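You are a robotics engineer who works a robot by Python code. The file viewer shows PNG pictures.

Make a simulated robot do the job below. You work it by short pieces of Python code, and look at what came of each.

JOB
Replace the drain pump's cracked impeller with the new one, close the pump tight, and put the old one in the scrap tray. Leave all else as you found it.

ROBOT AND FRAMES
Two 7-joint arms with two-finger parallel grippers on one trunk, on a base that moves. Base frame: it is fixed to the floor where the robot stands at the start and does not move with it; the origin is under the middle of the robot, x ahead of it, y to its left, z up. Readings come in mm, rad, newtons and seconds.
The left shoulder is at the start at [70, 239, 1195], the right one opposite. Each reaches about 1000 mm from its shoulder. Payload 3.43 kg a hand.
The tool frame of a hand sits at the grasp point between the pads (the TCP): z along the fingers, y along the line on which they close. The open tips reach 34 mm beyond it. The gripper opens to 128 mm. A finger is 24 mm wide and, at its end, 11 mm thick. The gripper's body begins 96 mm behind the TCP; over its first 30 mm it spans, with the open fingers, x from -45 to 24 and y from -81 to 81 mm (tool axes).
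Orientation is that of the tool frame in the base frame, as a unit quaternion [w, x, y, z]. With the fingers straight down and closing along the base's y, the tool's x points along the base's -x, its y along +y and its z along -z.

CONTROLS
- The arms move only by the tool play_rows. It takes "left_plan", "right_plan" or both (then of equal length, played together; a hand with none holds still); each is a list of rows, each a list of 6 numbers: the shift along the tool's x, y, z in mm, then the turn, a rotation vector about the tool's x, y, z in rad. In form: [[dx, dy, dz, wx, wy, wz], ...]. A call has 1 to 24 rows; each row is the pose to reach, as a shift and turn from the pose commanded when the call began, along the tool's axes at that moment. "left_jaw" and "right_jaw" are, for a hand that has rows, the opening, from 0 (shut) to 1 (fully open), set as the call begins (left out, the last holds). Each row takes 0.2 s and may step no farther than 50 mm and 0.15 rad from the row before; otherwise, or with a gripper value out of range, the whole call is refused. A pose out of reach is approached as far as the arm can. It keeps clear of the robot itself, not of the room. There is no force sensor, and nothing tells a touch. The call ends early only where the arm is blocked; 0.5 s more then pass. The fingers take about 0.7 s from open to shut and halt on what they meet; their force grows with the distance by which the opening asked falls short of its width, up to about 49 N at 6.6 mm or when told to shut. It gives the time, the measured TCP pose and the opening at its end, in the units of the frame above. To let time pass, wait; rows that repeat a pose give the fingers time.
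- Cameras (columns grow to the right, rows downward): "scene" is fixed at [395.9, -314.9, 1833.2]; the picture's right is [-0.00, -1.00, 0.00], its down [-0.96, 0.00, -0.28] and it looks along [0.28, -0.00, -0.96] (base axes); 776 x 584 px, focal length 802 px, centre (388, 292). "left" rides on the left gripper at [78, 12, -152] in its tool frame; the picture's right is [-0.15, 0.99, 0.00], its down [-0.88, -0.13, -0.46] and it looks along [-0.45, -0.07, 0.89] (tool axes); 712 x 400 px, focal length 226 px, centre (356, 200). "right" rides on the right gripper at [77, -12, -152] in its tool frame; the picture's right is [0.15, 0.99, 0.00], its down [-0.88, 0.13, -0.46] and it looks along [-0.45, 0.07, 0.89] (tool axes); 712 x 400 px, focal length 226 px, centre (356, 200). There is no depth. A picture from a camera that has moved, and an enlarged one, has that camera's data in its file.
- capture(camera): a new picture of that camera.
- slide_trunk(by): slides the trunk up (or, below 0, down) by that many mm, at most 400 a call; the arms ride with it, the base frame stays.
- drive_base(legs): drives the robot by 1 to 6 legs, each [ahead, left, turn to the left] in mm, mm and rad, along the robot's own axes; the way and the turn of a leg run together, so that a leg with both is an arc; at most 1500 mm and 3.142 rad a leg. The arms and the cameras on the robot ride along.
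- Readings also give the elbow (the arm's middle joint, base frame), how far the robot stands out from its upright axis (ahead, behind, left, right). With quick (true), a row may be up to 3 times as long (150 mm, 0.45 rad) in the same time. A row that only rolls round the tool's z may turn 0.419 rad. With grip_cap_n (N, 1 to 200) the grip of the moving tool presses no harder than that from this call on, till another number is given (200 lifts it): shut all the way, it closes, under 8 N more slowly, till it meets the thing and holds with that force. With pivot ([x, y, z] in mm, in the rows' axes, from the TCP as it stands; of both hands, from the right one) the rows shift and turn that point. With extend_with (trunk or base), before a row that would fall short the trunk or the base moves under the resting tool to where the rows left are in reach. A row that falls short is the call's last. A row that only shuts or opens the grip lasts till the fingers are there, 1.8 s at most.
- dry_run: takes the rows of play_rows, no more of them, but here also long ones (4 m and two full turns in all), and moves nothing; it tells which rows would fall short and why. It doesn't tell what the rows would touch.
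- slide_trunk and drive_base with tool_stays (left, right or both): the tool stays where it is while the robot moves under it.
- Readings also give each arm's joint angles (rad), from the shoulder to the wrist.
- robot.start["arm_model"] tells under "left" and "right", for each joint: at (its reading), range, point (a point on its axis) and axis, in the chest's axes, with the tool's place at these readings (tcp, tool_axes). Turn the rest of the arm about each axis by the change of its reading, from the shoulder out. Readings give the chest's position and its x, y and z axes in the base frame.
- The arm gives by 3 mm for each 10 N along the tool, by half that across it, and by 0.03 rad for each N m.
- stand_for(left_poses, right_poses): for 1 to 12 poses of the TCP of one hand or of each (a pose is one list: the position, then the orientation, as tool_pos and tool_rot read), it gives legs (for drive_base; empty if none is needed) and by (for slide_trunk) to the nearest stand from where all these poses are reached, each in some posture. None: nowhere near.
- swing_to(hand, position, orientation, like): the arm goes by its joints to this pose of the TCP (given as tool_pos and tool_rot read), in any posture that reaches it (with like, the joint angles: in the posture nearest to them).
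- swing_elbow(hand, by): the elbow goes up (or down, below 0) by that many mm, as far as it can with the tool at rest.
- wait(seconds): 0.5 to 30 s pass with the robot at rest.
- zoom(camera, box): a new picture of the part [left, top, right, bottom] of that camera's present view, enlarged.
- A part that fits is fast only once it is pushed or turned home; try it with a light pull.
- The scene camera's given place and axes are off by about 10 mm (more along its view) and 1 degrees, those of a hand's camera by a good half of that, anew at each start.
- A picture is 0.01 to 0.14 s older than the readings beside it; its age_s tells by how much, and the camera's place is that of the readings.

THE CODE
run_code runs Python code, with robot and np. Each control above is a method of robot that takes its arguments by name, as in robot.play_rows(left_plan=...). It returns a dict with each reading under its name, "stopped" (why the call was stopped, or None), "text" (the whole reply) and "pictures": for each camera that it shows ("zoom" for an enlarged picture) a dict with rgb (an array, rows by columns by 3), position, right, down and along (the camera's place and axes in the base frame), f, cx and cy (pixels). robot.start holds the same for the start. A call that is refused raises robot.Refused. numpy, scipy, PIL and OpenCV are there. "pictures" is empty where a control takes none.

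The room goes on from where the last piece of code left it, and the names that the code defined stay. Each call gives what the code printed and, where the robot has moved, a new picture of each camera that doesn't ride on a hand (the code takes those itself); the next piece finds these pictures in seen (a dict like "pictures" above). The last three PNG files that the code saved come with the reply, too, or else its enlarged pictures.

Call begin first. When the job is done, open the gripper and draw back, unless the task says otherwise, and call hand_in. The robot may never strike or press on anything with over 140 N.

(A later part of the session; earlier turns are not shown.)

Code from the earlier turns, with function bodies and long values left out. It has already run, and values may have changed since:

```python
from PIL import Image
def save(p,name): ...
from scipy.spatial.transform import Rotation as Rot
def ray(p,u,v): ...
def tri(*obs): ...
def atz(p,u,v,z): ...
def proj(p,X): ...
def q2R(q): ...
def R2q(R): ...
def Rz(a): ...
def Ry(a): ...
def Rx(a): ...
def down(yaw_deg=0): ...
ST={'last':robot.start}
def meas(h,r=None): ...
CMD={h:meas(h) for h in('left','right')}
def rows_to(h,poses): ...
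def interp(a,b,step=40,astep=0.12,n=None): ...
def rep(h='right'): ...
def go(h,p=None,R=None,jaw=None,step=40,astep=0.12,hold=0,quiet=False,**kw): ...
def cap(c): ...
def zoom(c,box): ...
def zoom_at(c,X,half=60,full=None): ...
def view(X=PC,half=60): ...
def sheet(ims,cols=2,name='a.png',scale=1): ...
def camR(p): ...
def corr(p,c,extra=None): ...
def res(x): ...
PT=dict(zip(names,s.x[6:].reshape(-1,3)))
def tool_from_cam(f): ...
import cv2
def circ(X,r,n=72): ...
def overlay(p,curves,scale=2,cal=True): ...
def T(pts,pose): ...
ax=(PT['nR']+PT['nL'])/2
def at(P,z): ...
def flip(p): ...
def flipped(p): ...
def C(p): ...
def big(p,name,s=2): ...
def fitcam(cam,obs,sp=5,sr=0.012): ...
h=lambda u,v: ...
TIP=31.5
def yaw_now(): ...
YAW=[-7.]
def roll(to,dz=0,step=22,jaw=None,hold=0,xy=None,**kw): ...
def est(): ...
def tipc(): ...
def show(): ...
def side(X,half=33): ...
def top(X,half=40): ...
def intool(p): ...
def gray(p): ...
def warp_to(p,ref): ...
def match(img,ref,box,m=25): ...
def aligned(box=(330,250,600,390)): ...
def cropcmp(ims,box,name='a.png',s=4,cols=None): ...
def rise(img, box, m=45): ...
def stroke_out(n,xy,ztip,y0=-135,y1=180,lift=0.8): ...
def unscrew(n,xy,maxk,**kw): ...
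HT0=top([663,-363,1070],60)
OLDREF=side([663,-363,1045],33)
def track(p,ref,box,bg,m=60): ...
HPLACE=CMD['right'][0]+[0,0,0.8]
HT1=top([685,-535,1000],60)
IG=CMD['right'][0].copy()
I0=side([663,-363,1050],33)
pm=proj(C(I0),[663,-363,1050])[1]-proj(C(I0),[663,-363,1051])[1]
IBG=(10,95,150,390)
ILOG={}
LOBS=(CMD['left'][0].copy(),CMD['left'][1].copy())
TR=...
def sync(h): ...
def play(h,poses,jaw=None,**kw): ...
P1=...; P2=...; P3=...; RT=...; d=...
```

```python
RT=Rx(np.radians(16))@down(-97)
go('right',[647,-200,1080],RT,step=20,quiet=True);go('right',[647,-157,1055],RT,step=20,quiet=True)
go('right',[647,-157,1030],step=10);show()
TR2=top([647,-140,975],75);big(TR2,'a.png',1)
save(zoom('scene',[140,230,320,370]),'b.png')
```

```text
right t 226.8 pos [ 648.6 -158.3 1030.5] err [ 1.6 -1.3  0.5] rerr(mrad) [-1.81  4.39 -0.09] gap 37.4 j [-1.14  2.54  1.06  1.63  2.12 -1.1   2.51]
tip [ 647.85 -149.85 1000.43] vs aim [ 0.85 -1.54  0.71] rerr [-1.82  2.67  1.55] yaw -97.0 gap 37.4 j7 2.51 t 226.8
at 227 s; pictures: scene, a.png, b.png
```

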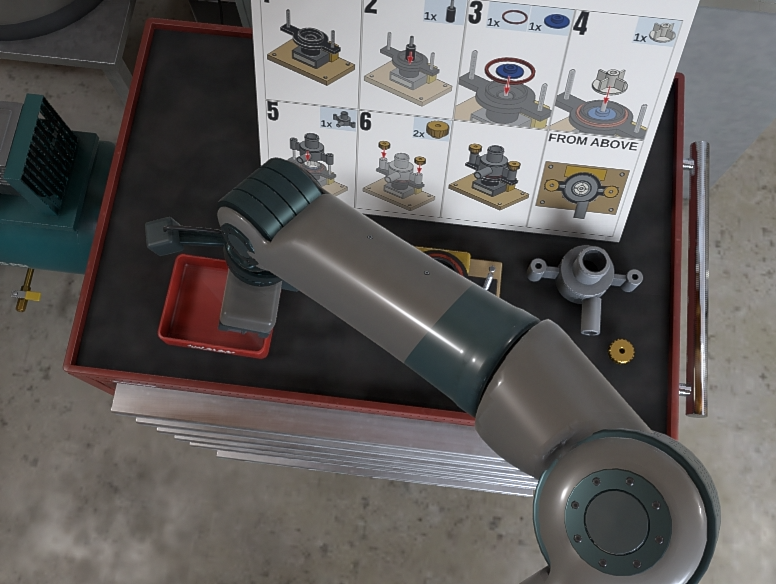

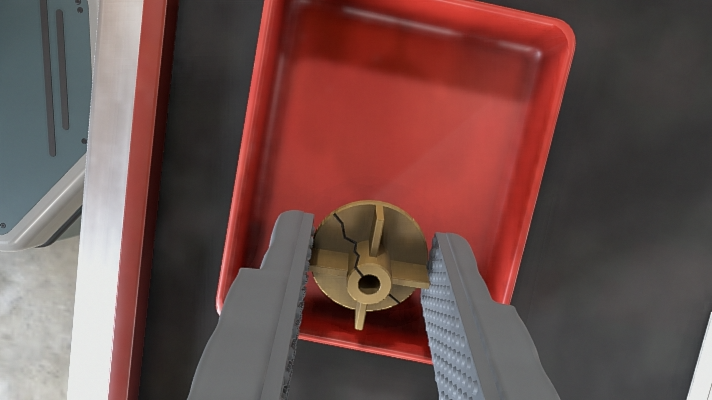

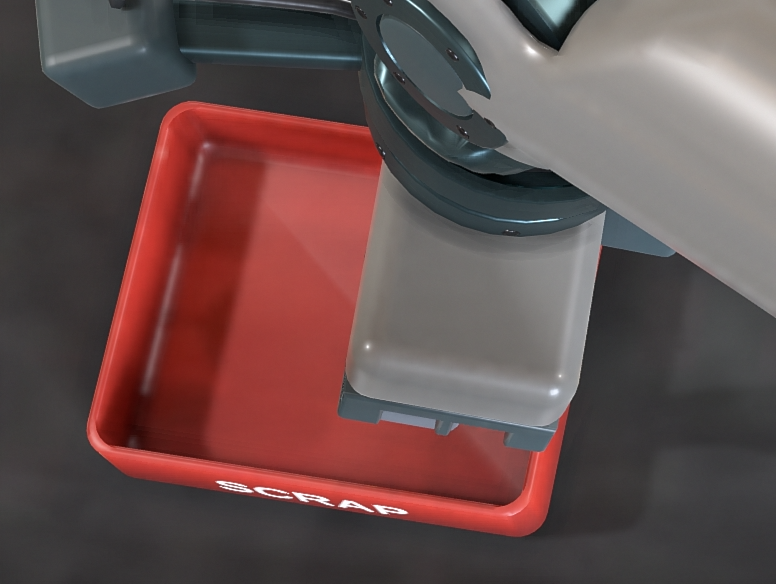

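```python
go('right',[646.5,-157,1003.3],step=6,hold=1);show()
a=top([647,-140,975],75)
go('right',jaw=48/128,hold=4,quiet=True)
b=top([647,-140,975],75)
go('right',[646.5,-165,1050],step=12,quiet=True)
c=top([647,-140,975],75)
go('right',[647,-215,1130],step=25,quiet=True)
go('right',[647,-260,1150],down(-97),step=25,quiet=True);YAW[0]=-97
roll(-7)
go('right',[700,-363,1150],quiet=True)
sheet([a,b,c],name='a.png')
```

```text
right t 228.3 pos [ 647.5 -159.7 1005.1] err [ 1.  -2.7  1.8] rerr(mrad) [-1.99  1.6  -0.48] gap 37.4 j [-1.15  2.55  1.01  1.64  2.11 -1.04  2.5 ]
tip [ 646.74 -151.34  973.96] vs aim [ 0.24 -3.03  0.94] rerr [-3.27  4.51 -0.04] yaw -97.0 gap 37.4 j7 2.501 t 228.3
at 236 s; pictures: scene, a.png
```

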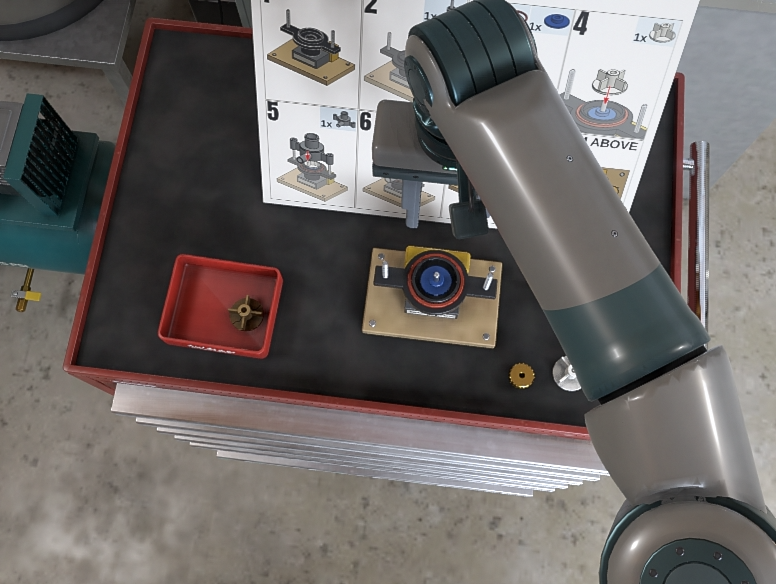

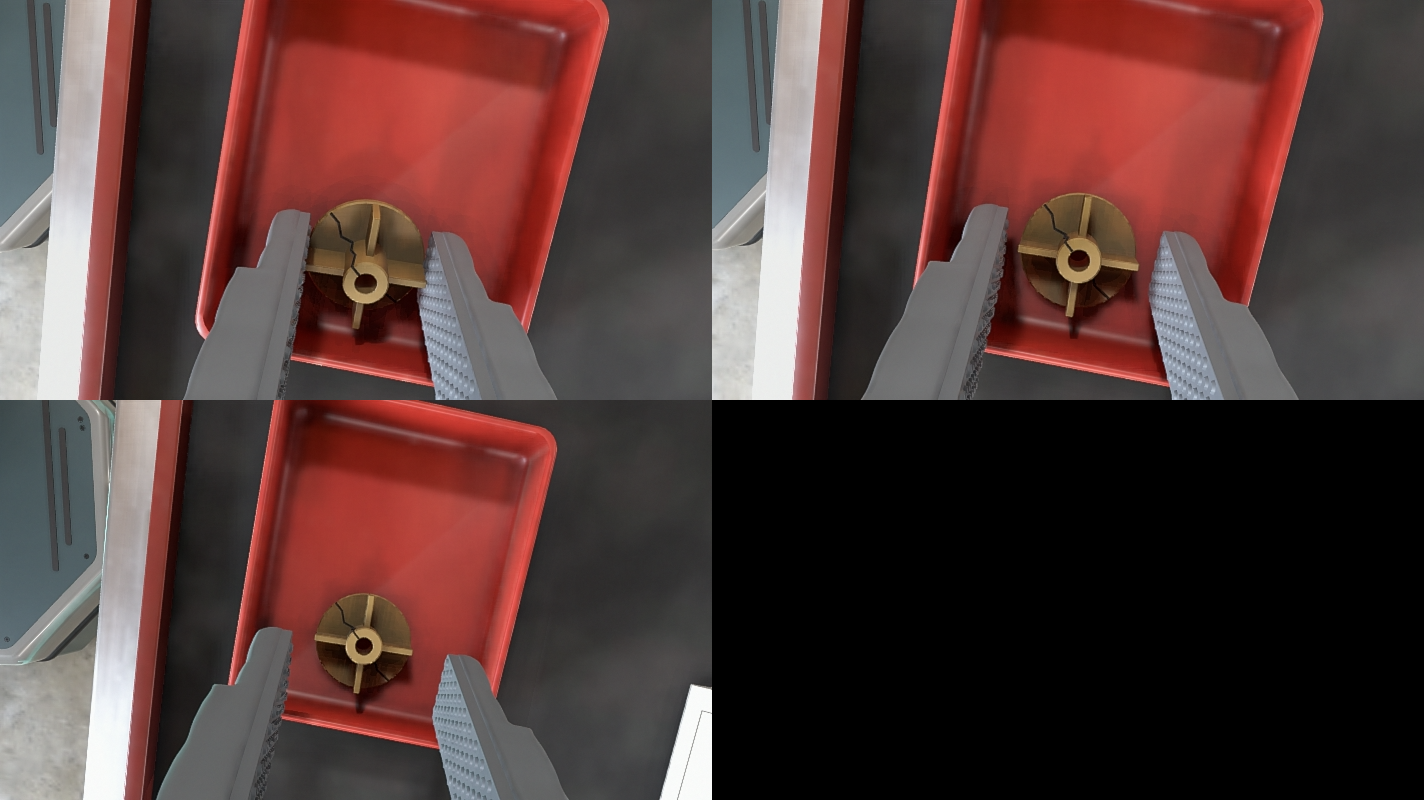

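```python
go('left',[500,-190,1130],LOBS[1],quiet=True);go('left',*LOBS)
go('right',[738,-361,1125],jaw=60/128,quiet=True);show()
SH1=top([664,-363,1050],33);big(SH1,'a.png')
SHS=side([663,-363,1050],33)
go('right',[680,-500,1125],quiet=True)
go('right',[652,-513,1085],quiet=True);show()
N1=top([576.6,-515,975],33);big(N1,'b.png')
big(SHS,'c.png',1)
```

```text
left t 240.9 pos [ 529.7 -276.  1100.8] err [-0.3 -1.   0.8] rerr(mrad) [ 1.38 -0.2   1.39] gap 127.9 j [ 1.85 -0.17 -1.73  1.95 -2.5   1.38 -1.34]
tip [ 737.01 -363.48 1095.41] vs aim [-0.99 -2.48  1.91] rerr [-1.26  1.91 -6.33] yaw -7.0 gap 60.3 j7 0.503 t 242.6
tip [ 650.15 -513.8  1053.2 ] vs aim [-1.85 -0.8  -0.3 ] rerr [-1.75  3.29 -5.43] yaw -7.0 gap 60.3 j7 0.37 t 245.1
at 245 s; pictures: scene, a.png, b.png, c.png
```

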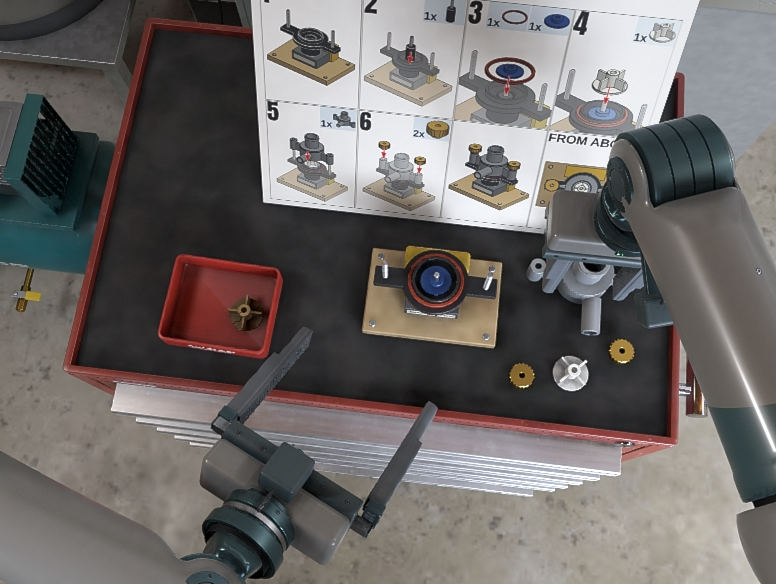

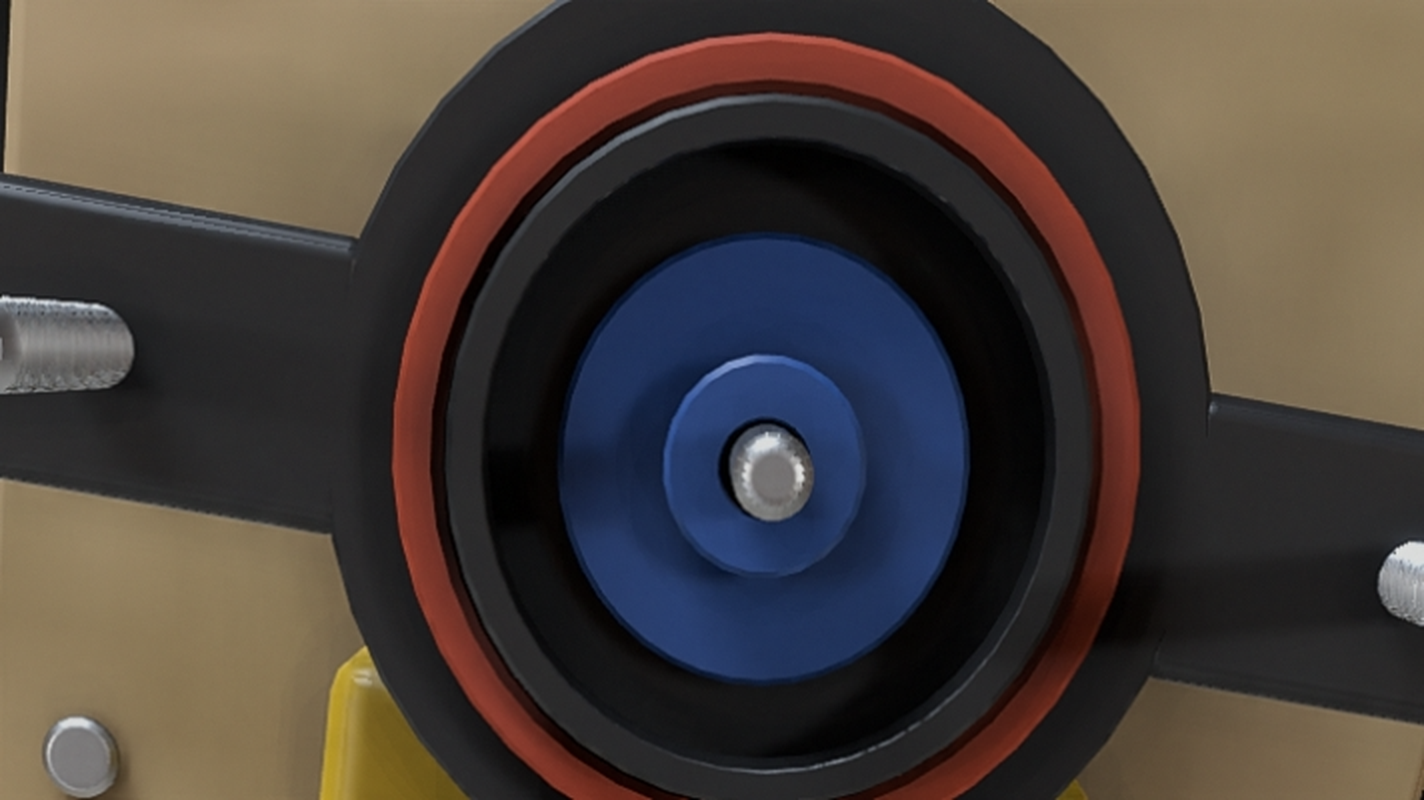

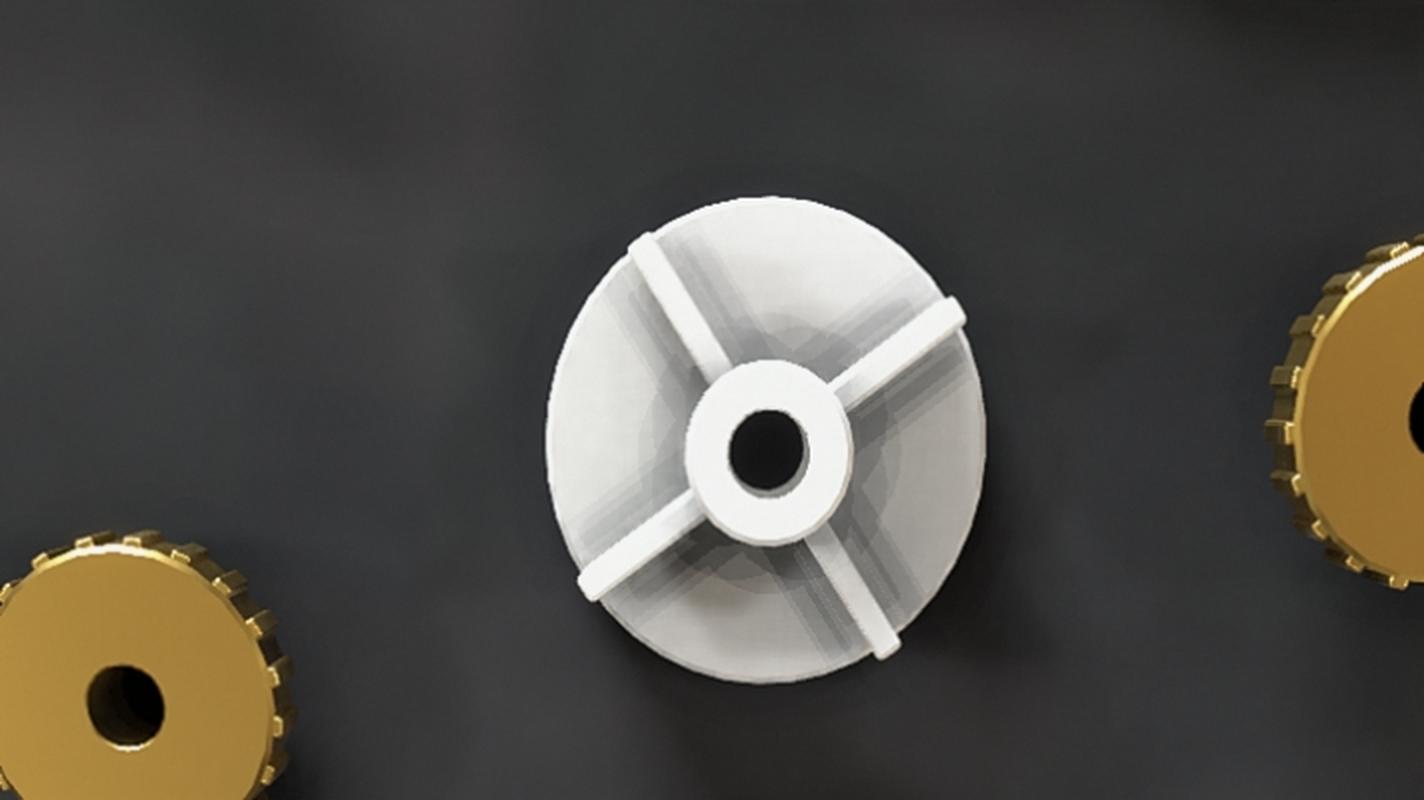

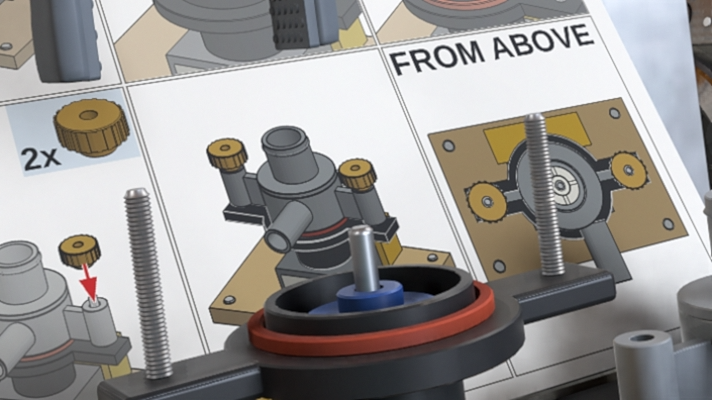

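```python
CMD['right']=(CMD['right'][0]+[-1,-0.7,0.3],Rot.from_rotvec([-0.0015,0.002,-0.006]).as_matrix()@CMD['right'][1])
NC=atz(C(N1),769/2,453/2,982.6);print(NC)
for a_,b_ in(((588,586),(957,308)),((640,240),(888,651))):
    A_=atz(C(N1),a_[0]/2,a_[1]/2,977.5);B_=atz(C(N1),b_[0]/2,b_[1]/2,977.5);d=B_-A_;print((A_+B_)/2,np.linalg.norm(d),np.degrees(np.arctan2(-d[0],d[1])))
print('nutL',atz(C(N1),125/2,707/2,978.8))
print('shaft',tri((C(SH1),772/2,472/2),(C(SHS),360,228)))
```

```text
[ 575.78 -515.1   982.6 ]
[ 575.65 -515.04  977.5 ] 37.27471348713858 36.40226329746911
[ 575.79 -515.12  977.5 ] 37.6277307274217 -54.03303811485124
nutL [ 597.68 -569.99  978.8 ]
shaft (array([ 664.27, -363.43, 1052.31]), [0.05, 0.05])
at 245 s; pictures: none, as the robot has not moved
```

```python
go('right',[576,-515,1080],down(-7),jaw=48/128,quiet=True);YAW[0]=-7
roll(-54,step=15)
go('right',[576,-515,1025],step=20,quiet=True);show()
n2=top([576,-515,975],40);print(atz(C(n2),*proj(C(n2),at(NC,982.6)),982.6))
Image.fromarray(overlay(n2,[circ(at(NC,982.6),7),T([[0,0,0],[0,0,80]],tool_from_cam(n2))],1)).save('b.png')
go('right',[576,-515,965.3+TIP],step=6,quiet=True);show()
a=side([576,-515,975],33);b=top([576,-515,975],40);sheet([a,b],name='a.png')
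```

```text
tip [ 576.56 -515.1   992.37] vs aim [ 0.56 -0.1  -1.13] rerr [ 3.09 -1.62 -2.51] yaw -54.0 gap 48.4 j7 1.319 t 249.1
[ 575.78 -515.1   982.6 ]
tip [ 576.48 -516.1   965.75] vs aim [ 0.48 -1.1   0.45] rerr [ 3.58 -1.63 -0.42] yaw -54.0 gap 48.4 j7 1.326 t 250.6
at 251 s; pictures: scene, b.png, a.png
```

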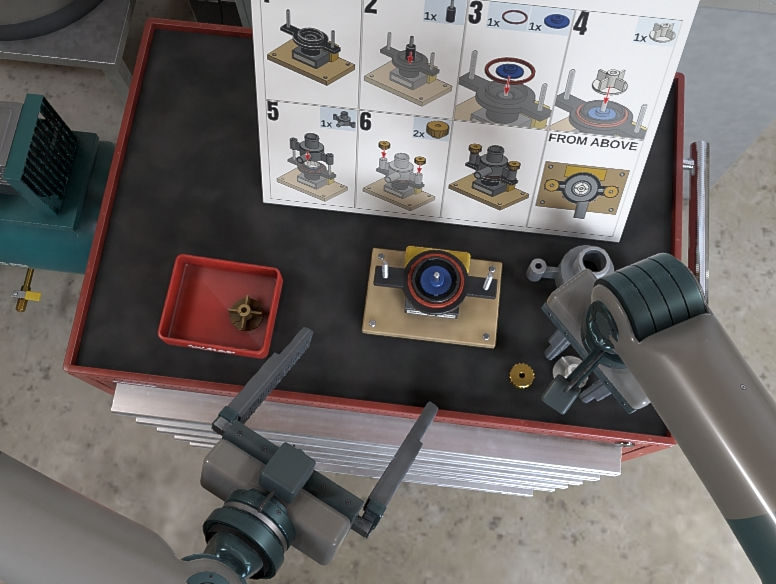

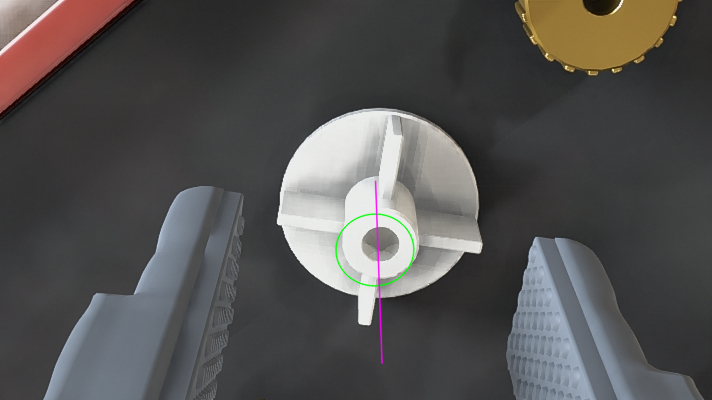

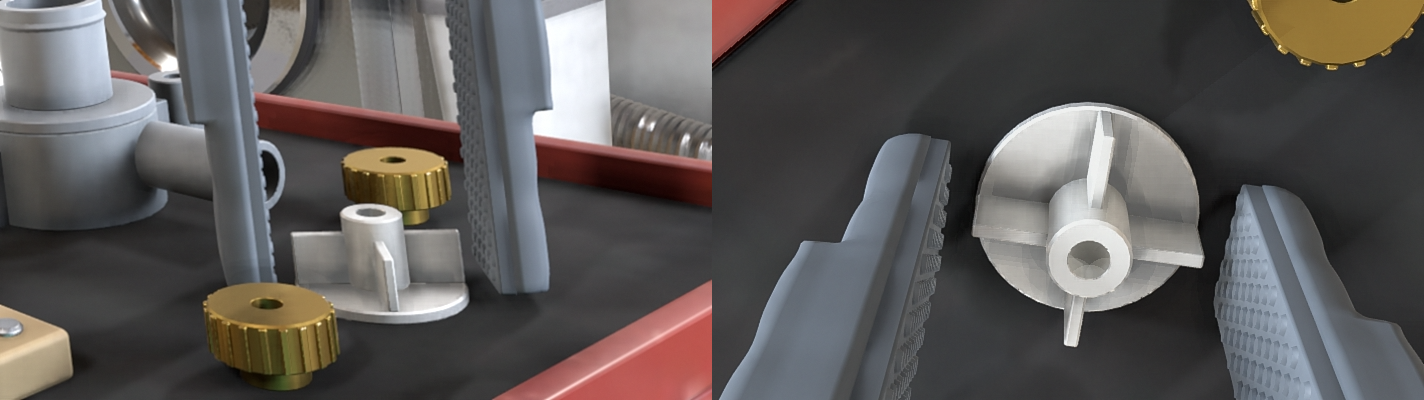

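```python
print(atz(intool(b),1088-712,260,TIP-17))
go('right',jaw=0,hold=6,quiet=True,grip_cap_n=35);show()
go('right',CMD['right'][0]+[0,0,20],step=6,quiet=True)
a=side([576,-515,990],33)
go('right',[576,-515,1130],step=30,quiet=True)
roll(-7,step=10)
go('right',[664.4,-363,1130],step=30,quiet=True)
go('right',IG+[0,0,24],step=10,hold=1,quiet=True);show()
s1=side([663,-363,1050],33);t1=top([663.6,-363,1050],40)
sheet([ILOG[24][0],ILOG[24][1],s1,t1],name='a.png');big(a,'b.png',1)
```

```text
[ 1.25 -0.22 14.5 ]
tip [ 576.14 -516.28  965.95] vs aim [ 0.14 -1.28  0.65] rerr [3.4  2.08 0.39] yaw -54.0 gap 37.2 j7 1.325 t 252.6
tip [ 663.76 -363.24 1063.77] vs aim [-0.64 -0.34 -0.23] rerr [-1.59  1.05  0.17] yaw -7.0 gap 37.2 j7 0.661 t 260.0
at 260 s; pictures: scene, a.png, b.png
```

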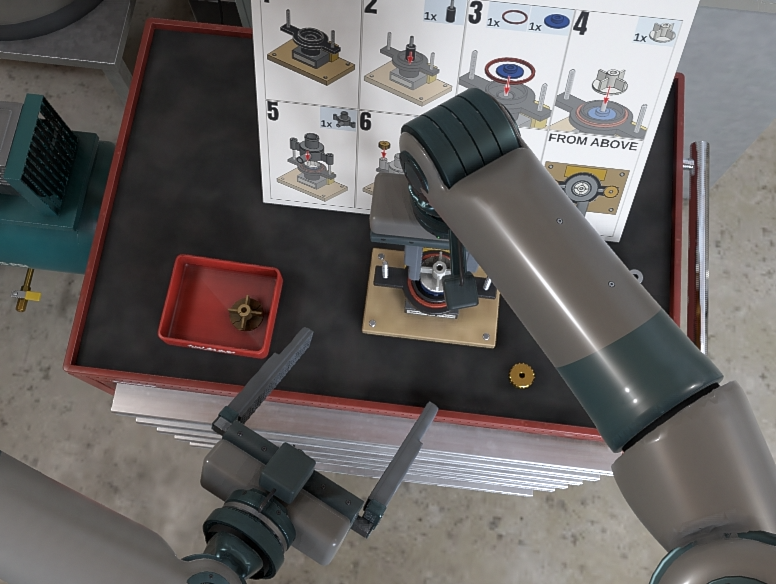

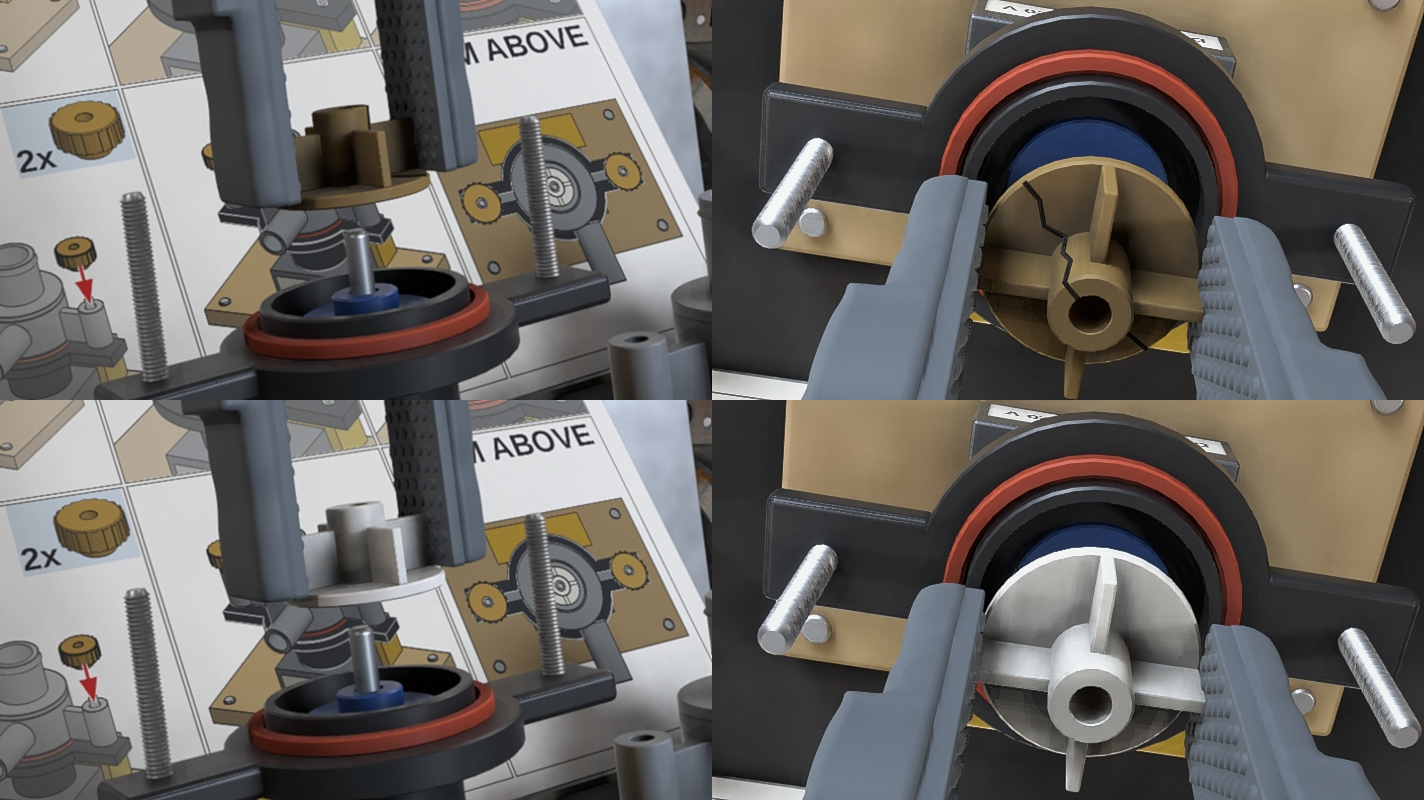

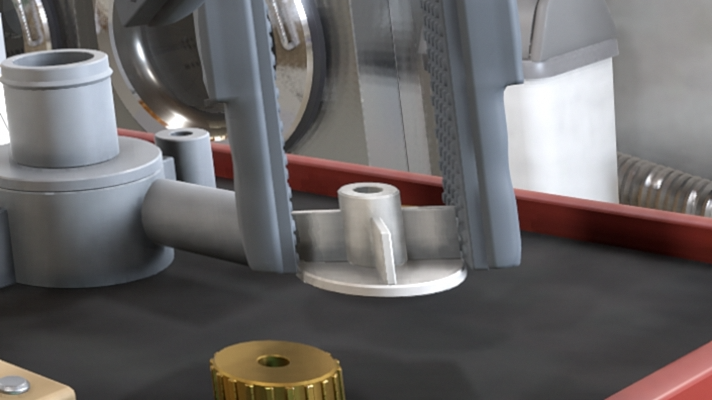

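```python
go('right',IG+[2.4,0.5,19.5],step=3,hold=1,quiet=True);show()
s1=side([663,-363,1050],33);t1=top([663.6,-363,1050],40)
STUD={'nR':at(PT['nR'],1072.0),'nL':at(PT['nL'],1071.6)}
def crops(items,name='a.png',half=32,s=6,cols=3):
    out=[];org=[]
    for p,X in items:
        u,v=(proj(C(p),X) if len(X)==3 else X);u=int(round(u));v=int(round(v));im=np.pad(np.asarray(p['rgb']).astype(np.uint8),((half*2,half*2),(half*2,half*2),(0,0)))[v+half:v+3*half,u+half:u+3*half]
        im=cv2.resize(im,None,fx=s,fy=s,interpolation=cv2.INTER_CUBIC);cv2.drawMarker(im,(half*s,half*s),(255,0,0),cv2.MARKER_CROSS,14,1);out.append(im);org.append((u,v))
    sheet(out,cols=cols,name=name);print('centres',org,'tile',2*half*s,'scale',s);return org
org=crops([(ILOG[12][1],STUD['nR']),(ILOG[12][1],at(ax,1069.2)),(ILOG[12][1],STUD['nL']),(t1,STUD['nR']),(t1,at(ax,1076.5)),(t1,STUD['nL'])],half=48,s=5)
cropcmp([ILOG[12][0],s1],(260,100,460,320),s=4,name='b.png')
```

```text
tip [ 667.75 -363.57 1058.35] vs aim [ 0.95 -1.17 -1.15] rerr [-1.69  0.02 -0.03] yaw -7.0 gap 37.2 j7 0.658 t 261.0
centres [(35, 242), (378, 287), (707, 344), (41, 237), (379, 301), (702, 337)] tile 480 scale 5
at 261 s; pictures: scene, a.png, b.png
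```

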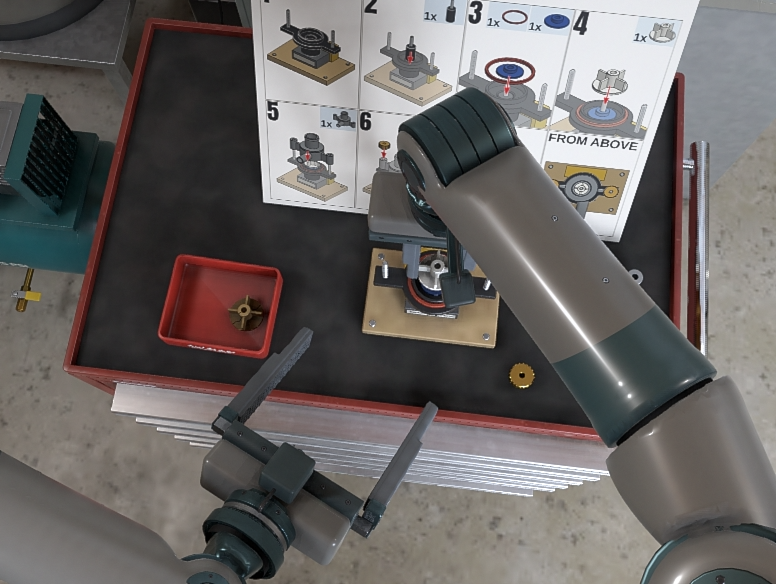

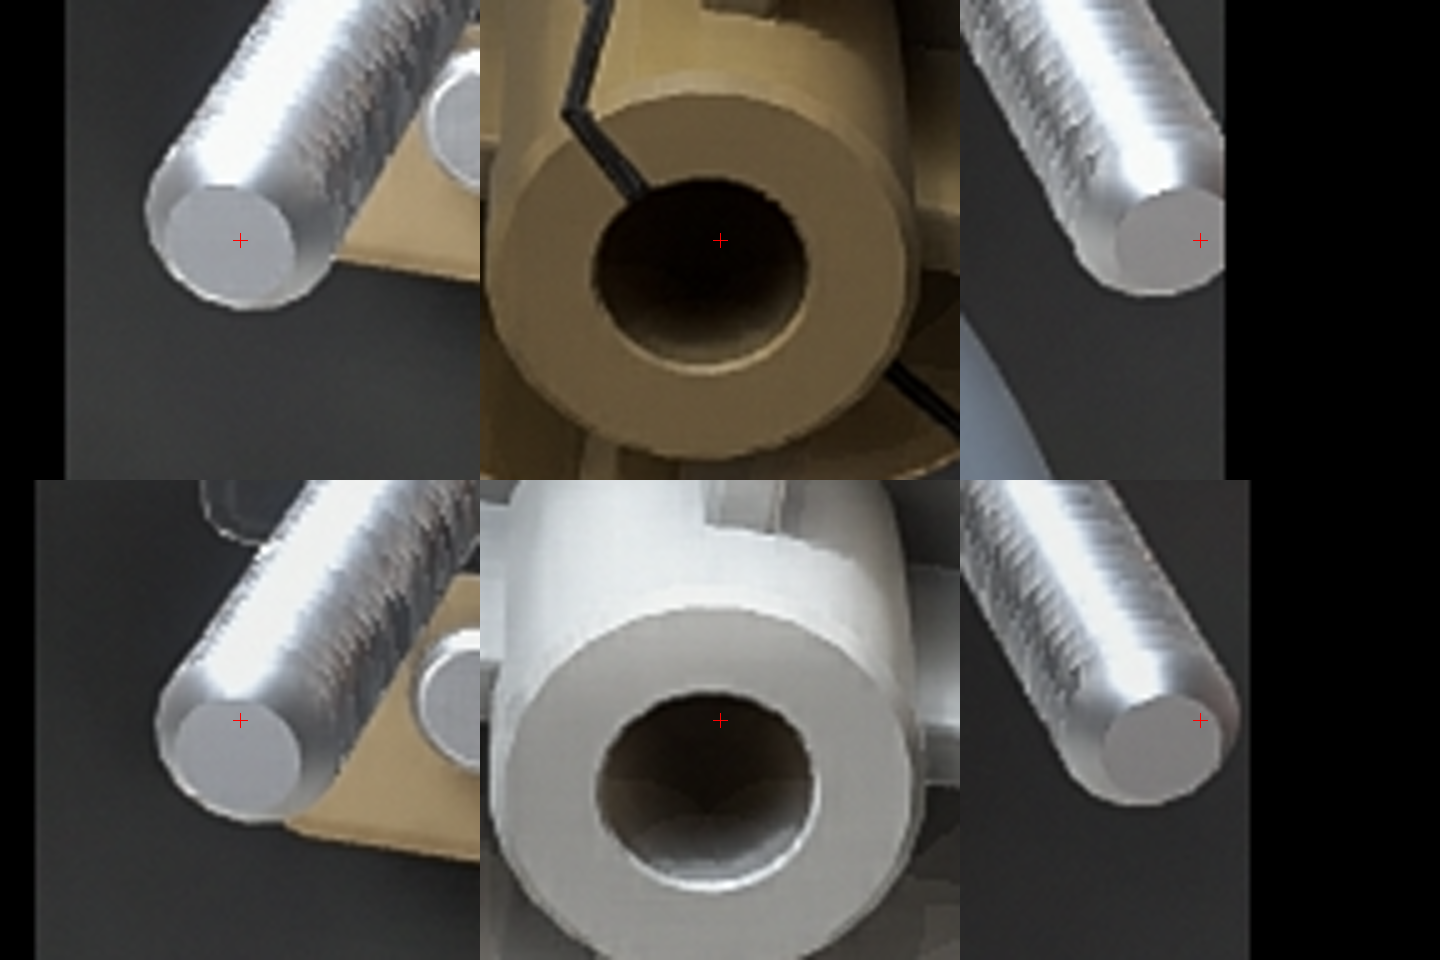

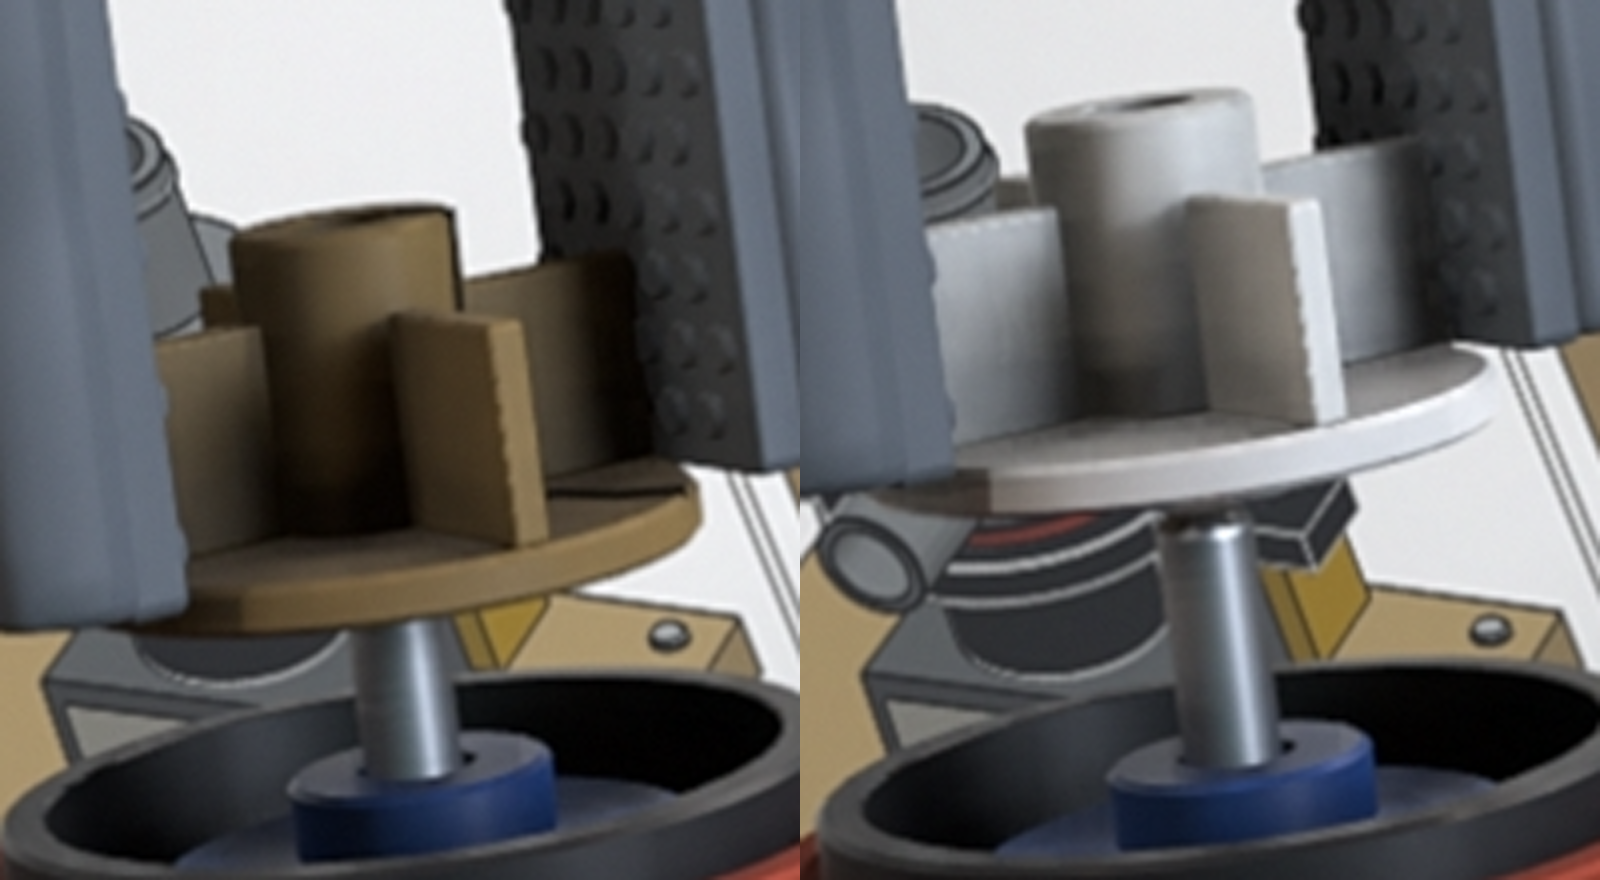

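```python
NP=IG+[1.9,0.1,0]
ref=s1;NBX=(335,125,405,215)
L=[]
for dz in (17.5,15,12.5):
    go('right',NP+[0,0,dz],step=1.3,hold=1,quiet=True);show()
    z=side([663,-363,1050],33);d=track(z,ref,NBX,IBG,110);print(19.5-dz,d[0]/pm,d[1:]);L.append(z)
cropcmp(L,(260,100,460,320),s=2.5,name='b.png')
```

```text
tip [ 666.03 -363.37 1057.38] vs aim [-0.27 -0.57 -0.12] rerr [-1.37  2.28  0.52] yaw -7.0 gap 37.2 j7 0.66 t 261.7
2.0 [0.68 2.04] (0.9970421195030212, 0.9938563108444214)
tip [ 665.45 -363.17 1055.04] vs aim [-0.85 -0.37  0.04] rerr [-1.86  2.7  -2.13] yaw -7.0 gap 37.2 j7 0.661 t 262.4
4.5 [1.41 4.  ] (0.9968720078468323, 0.9895883798599243)
tip [ 666.26 -363.87 1052.83] vs aim [-0.04 -1.07  0.33] rerr [-1.66  1.61 -1.35] yaw -7.0 gap 37.2 j7 0.661 t 263.1
7.0 [1.75 6.86] (0.9978334903717041, 0.9851837158203125)
at 263 s; pictures: scene, b.png
```

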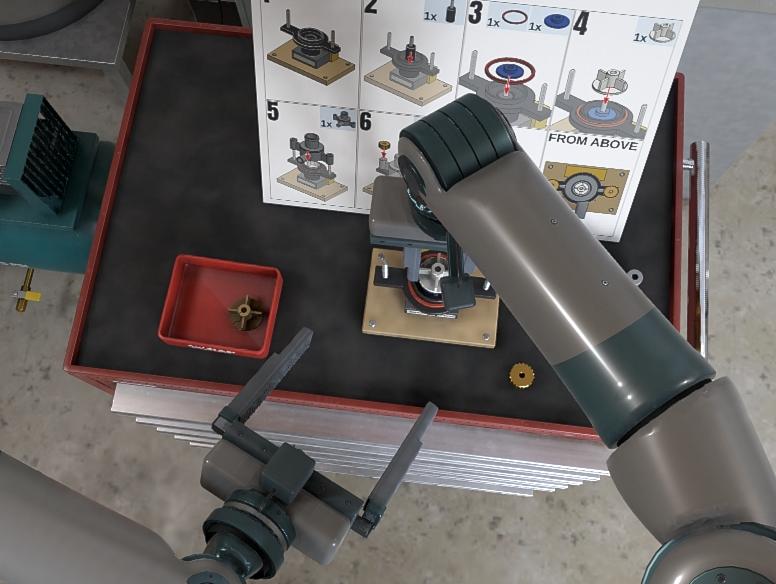

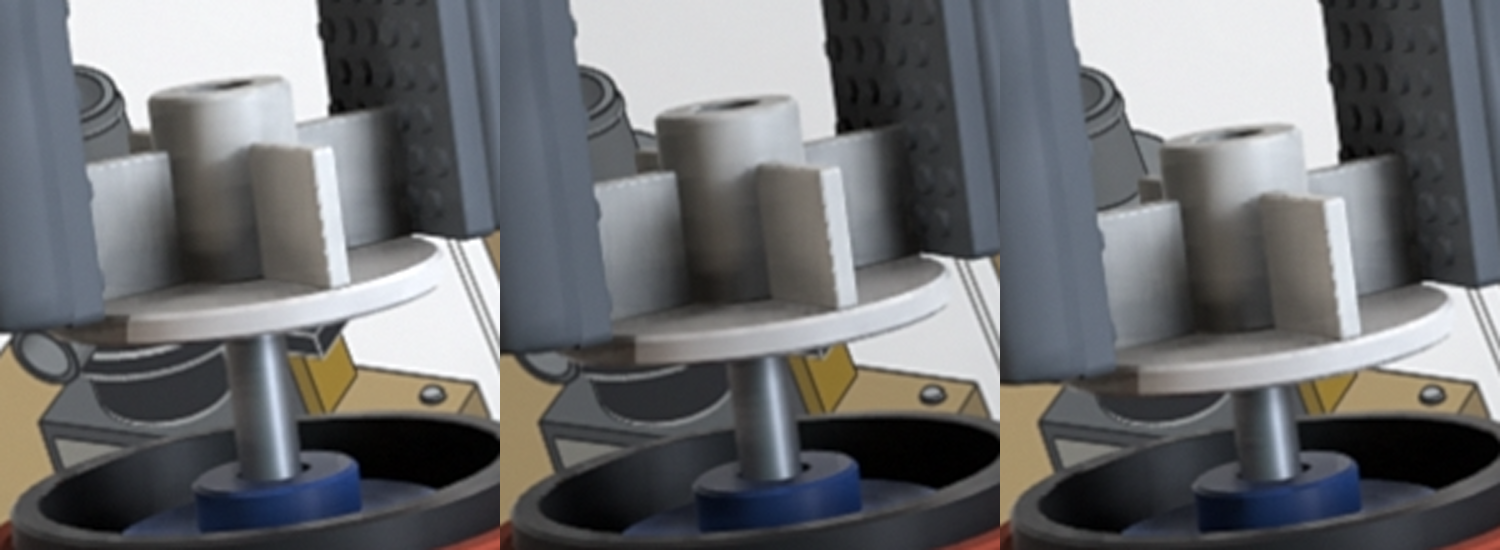

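```python
L=[]
for dz in (8,4,2,0.5,-1):
    go('right',NP+[0,0,dz],step=1.3,hold=1,quiet=True);show()
    z=side([663,-363,1050],33);d=track(z,ref,NBX,IBG,110);print(19.5-dz,d[0]/pm,d[1:]);L.append(z)
    if 19.5-dz-d[0][1]/pm>2.5:break
def al(p,ref,bg):
    w=warp_to(p,ref);d,m=match(w,ref,bg,25)
    return cv2.warpAffine(w,np.float32([[1,0,-d[0]],[0,1,-d[1]]]),w.shape[1::-1],flags=cv2.INTER_CUBIC)
SBG=(100,330,330,395)
cropcmp([I0,al(L[-1],I0,SBG)],(260,170,460,350),s=4,name='b.png')
```

```text
tip [ 666.28 -364.52 1047.8 ] vs aim [-0.02 -1.72 -0.2 ] rerr [-1.93  1.98 -0.03] yaw -7.0 gap 37.2 j7 0.663 t 264.2
11.5 [ 2.55 11.54] (0.9917207360267639, 0.9745872020721436)
tip [ 667.83 -362.96 1043.6 ] vs aim [ 1.53 -0.16 -0.4 ] rerr [-0.82  0.66 -0.61] yaw -7.0 gap 37.2 j7 0.665 t 265.3
15.5 [ 3.15 15.77] (0.9966316819190979, 0.9601272940635681)
tip [ 667.89 -363.95 1041.93] vs aim [ 1.59 -1.15 -0.07] rerr [0.48 0.34 0.17] yaw -7.0 gap 37.2 j7 0.665 t 266.0
17.5 [ 3.4  17.23] (0.9955379366874695, 0.9569457769393921)
tip [ 665.57 -362.69 1042.21] vs aim [-0.73  0.11  1.71] rerr [-1.51  3.15 -0.73] yaw -7.0 gap 37.2 j7 0.667 t 266.7
19.0 [ 2.81 18.83] (0.9926813244819641, 0.9458991885185242)
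tip [ 665.05 -362.42 1042.2 ] vs aim [-1.25  0.38  3.2 ] rerr [-1.16  3.27 -0.63] yaw -7.0 gap 37.2 j7 0.667 t 267.3
20.5 [ 2.76 19.01] (0.9864898324012756, 0.9457208514213562)
at 267 s; pictures: scene, b.png
```

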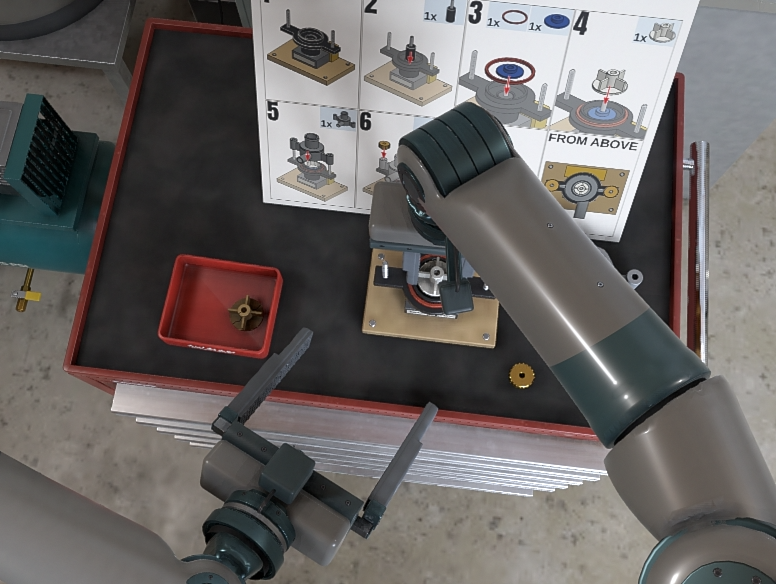

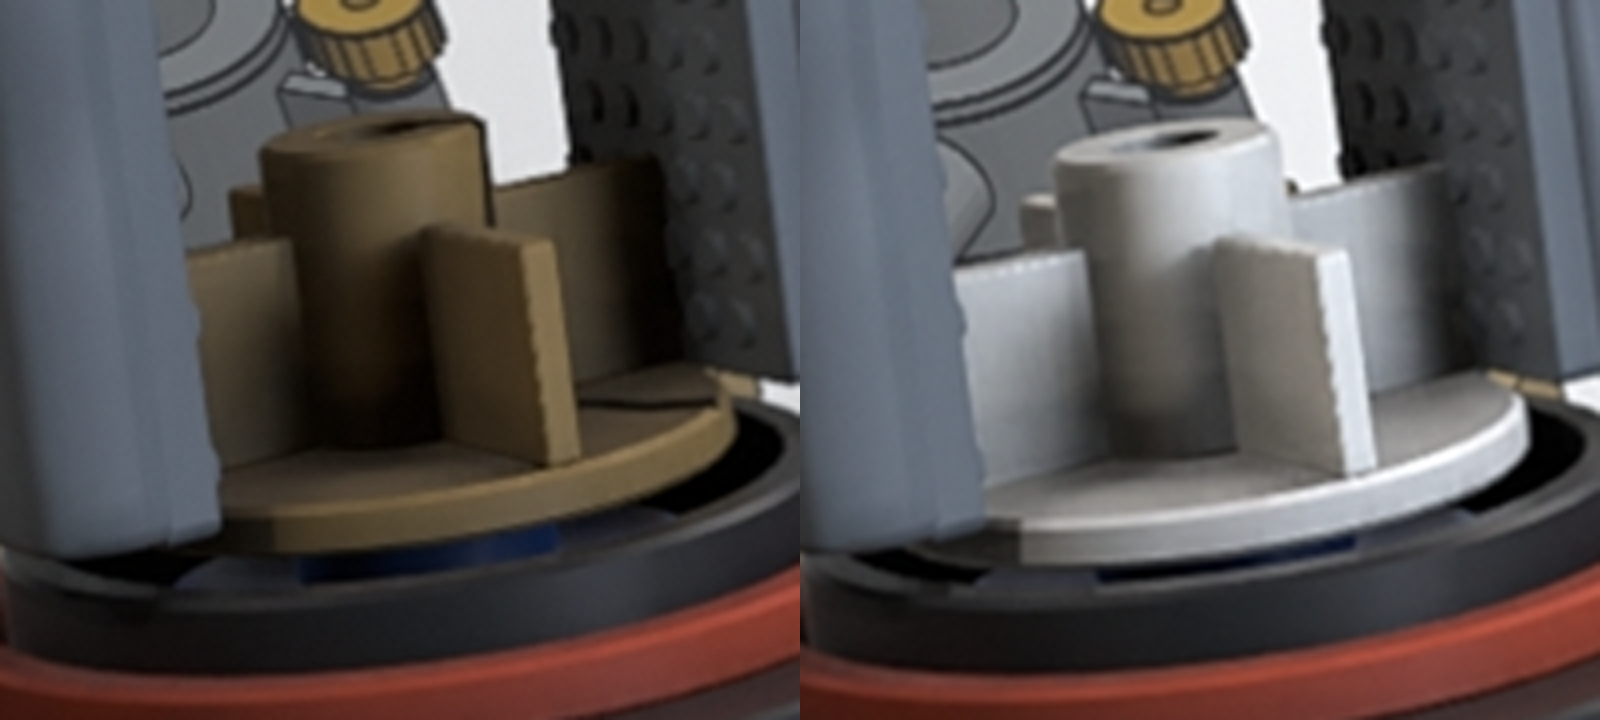

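```python
go('right',NP+[0,0,-2.5],step=1,hold=1,quiet=True)
z=side([663,-363,1050],33);d=track(z,ref,NBX,SBG,110);print(d[0]/pm,d[1:])
go('right',NP+[0,0,0.5],step=1.5,quiet=True)
go('right',jaw=50/128,hold=4,quiet=True,grip_cap_n=200)
go('right',NP+[0,0,50],step=12,quiet=True)
z=side([663,-363,1045],33)
cropcmp([OLDREF,al(z,OLDREF,(100,340,500,395))],(230,160,500,350),s=3,name='a.png')
go('right',[738,-361,1125],jaw=60/128,quiet=True)
big(top([664,-363,1050],33),'b.png',1)
```

```text
[ 2.73 19.13] (0.9947694540023804, 0.9458430409431458)
at 273 s; pictures: scene, a.png, b.png
```

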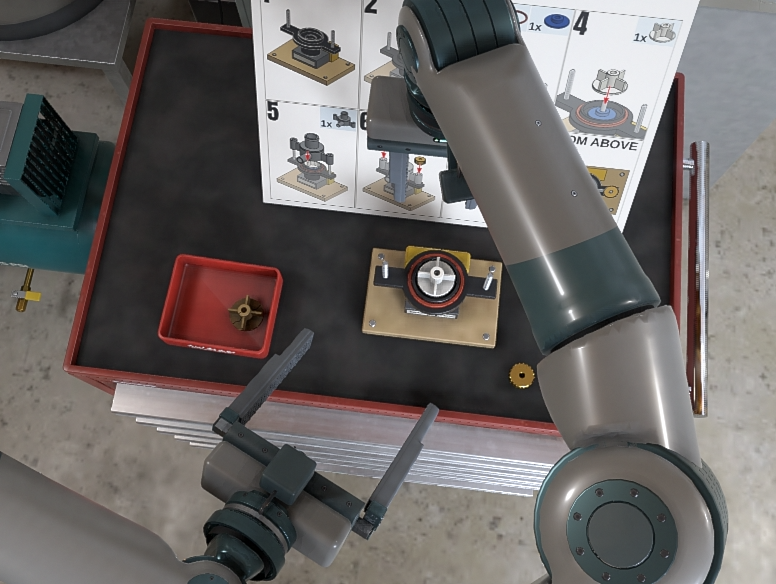

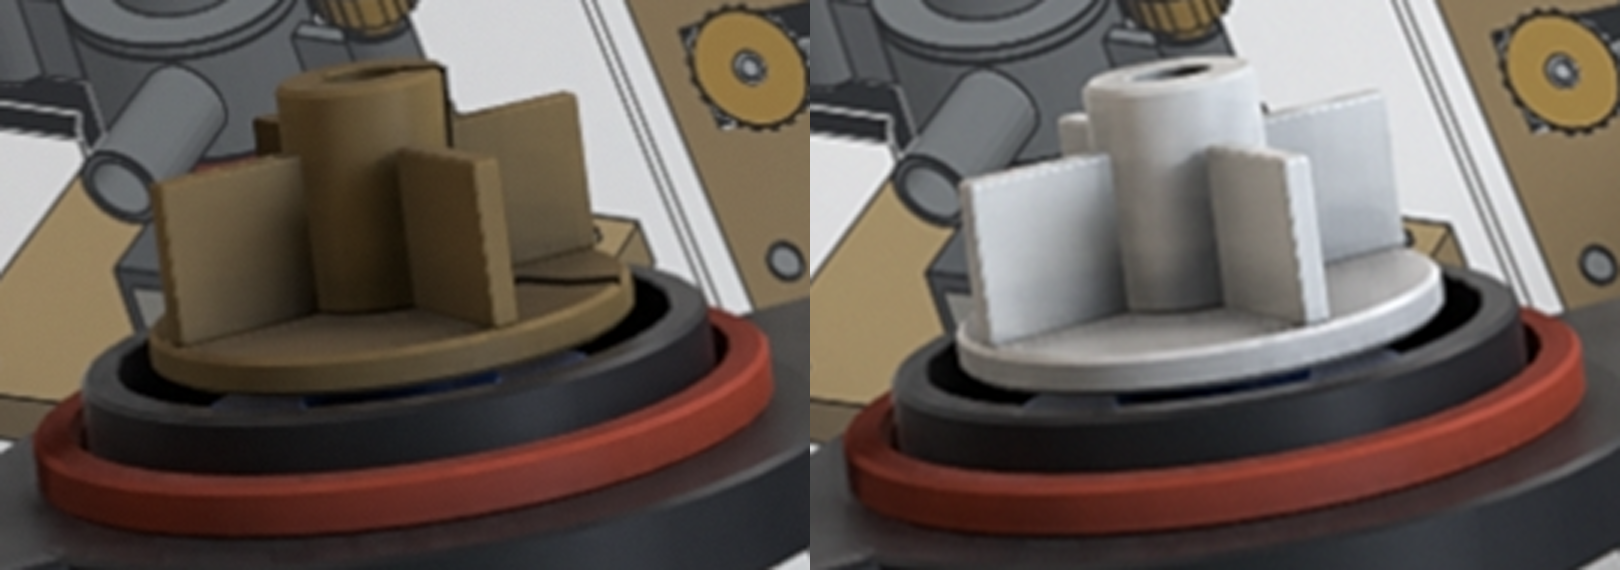

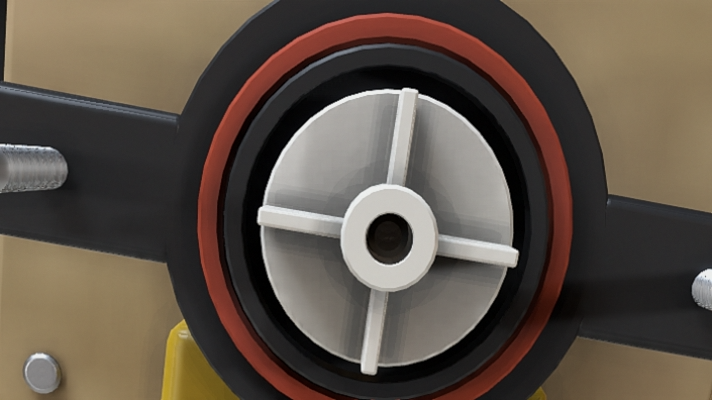

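```python
go('right',[685,-535,1125],jaw=50/128,quiet=True)
go('right',[685,-535,1075],step=20,quiet=True)
go('right',HPLACE,step=10,hold=1,quiet=True);show()
def fixed_zoom(ref):
    # same enlargement as an earlier picture of the right camera
    s=ref['f']/226.3;l=356-ref['cx']/s;t=200-ref['cy']/s
    return zoom('right',[l,t,l+712/s,t+400/s])
t=fixed_zoom(HT0);w1=warp_to(dict(HT1,**{k:HT0[k] for k in('right','down','along')}),HT0)
sheet([HT0,w1,t,side([685,-535,985],36)],name='a.png')
```

```text
tip [ 684.45 -536.46 1000.18] vs aim [-0.55 -1.46 -0.02] rerr [ 3.3   4.87 -0.14] yaw -7.0 gap 50.2 j7 0.244 t 278.0
at 278 s; pictures: scene, a.png
```

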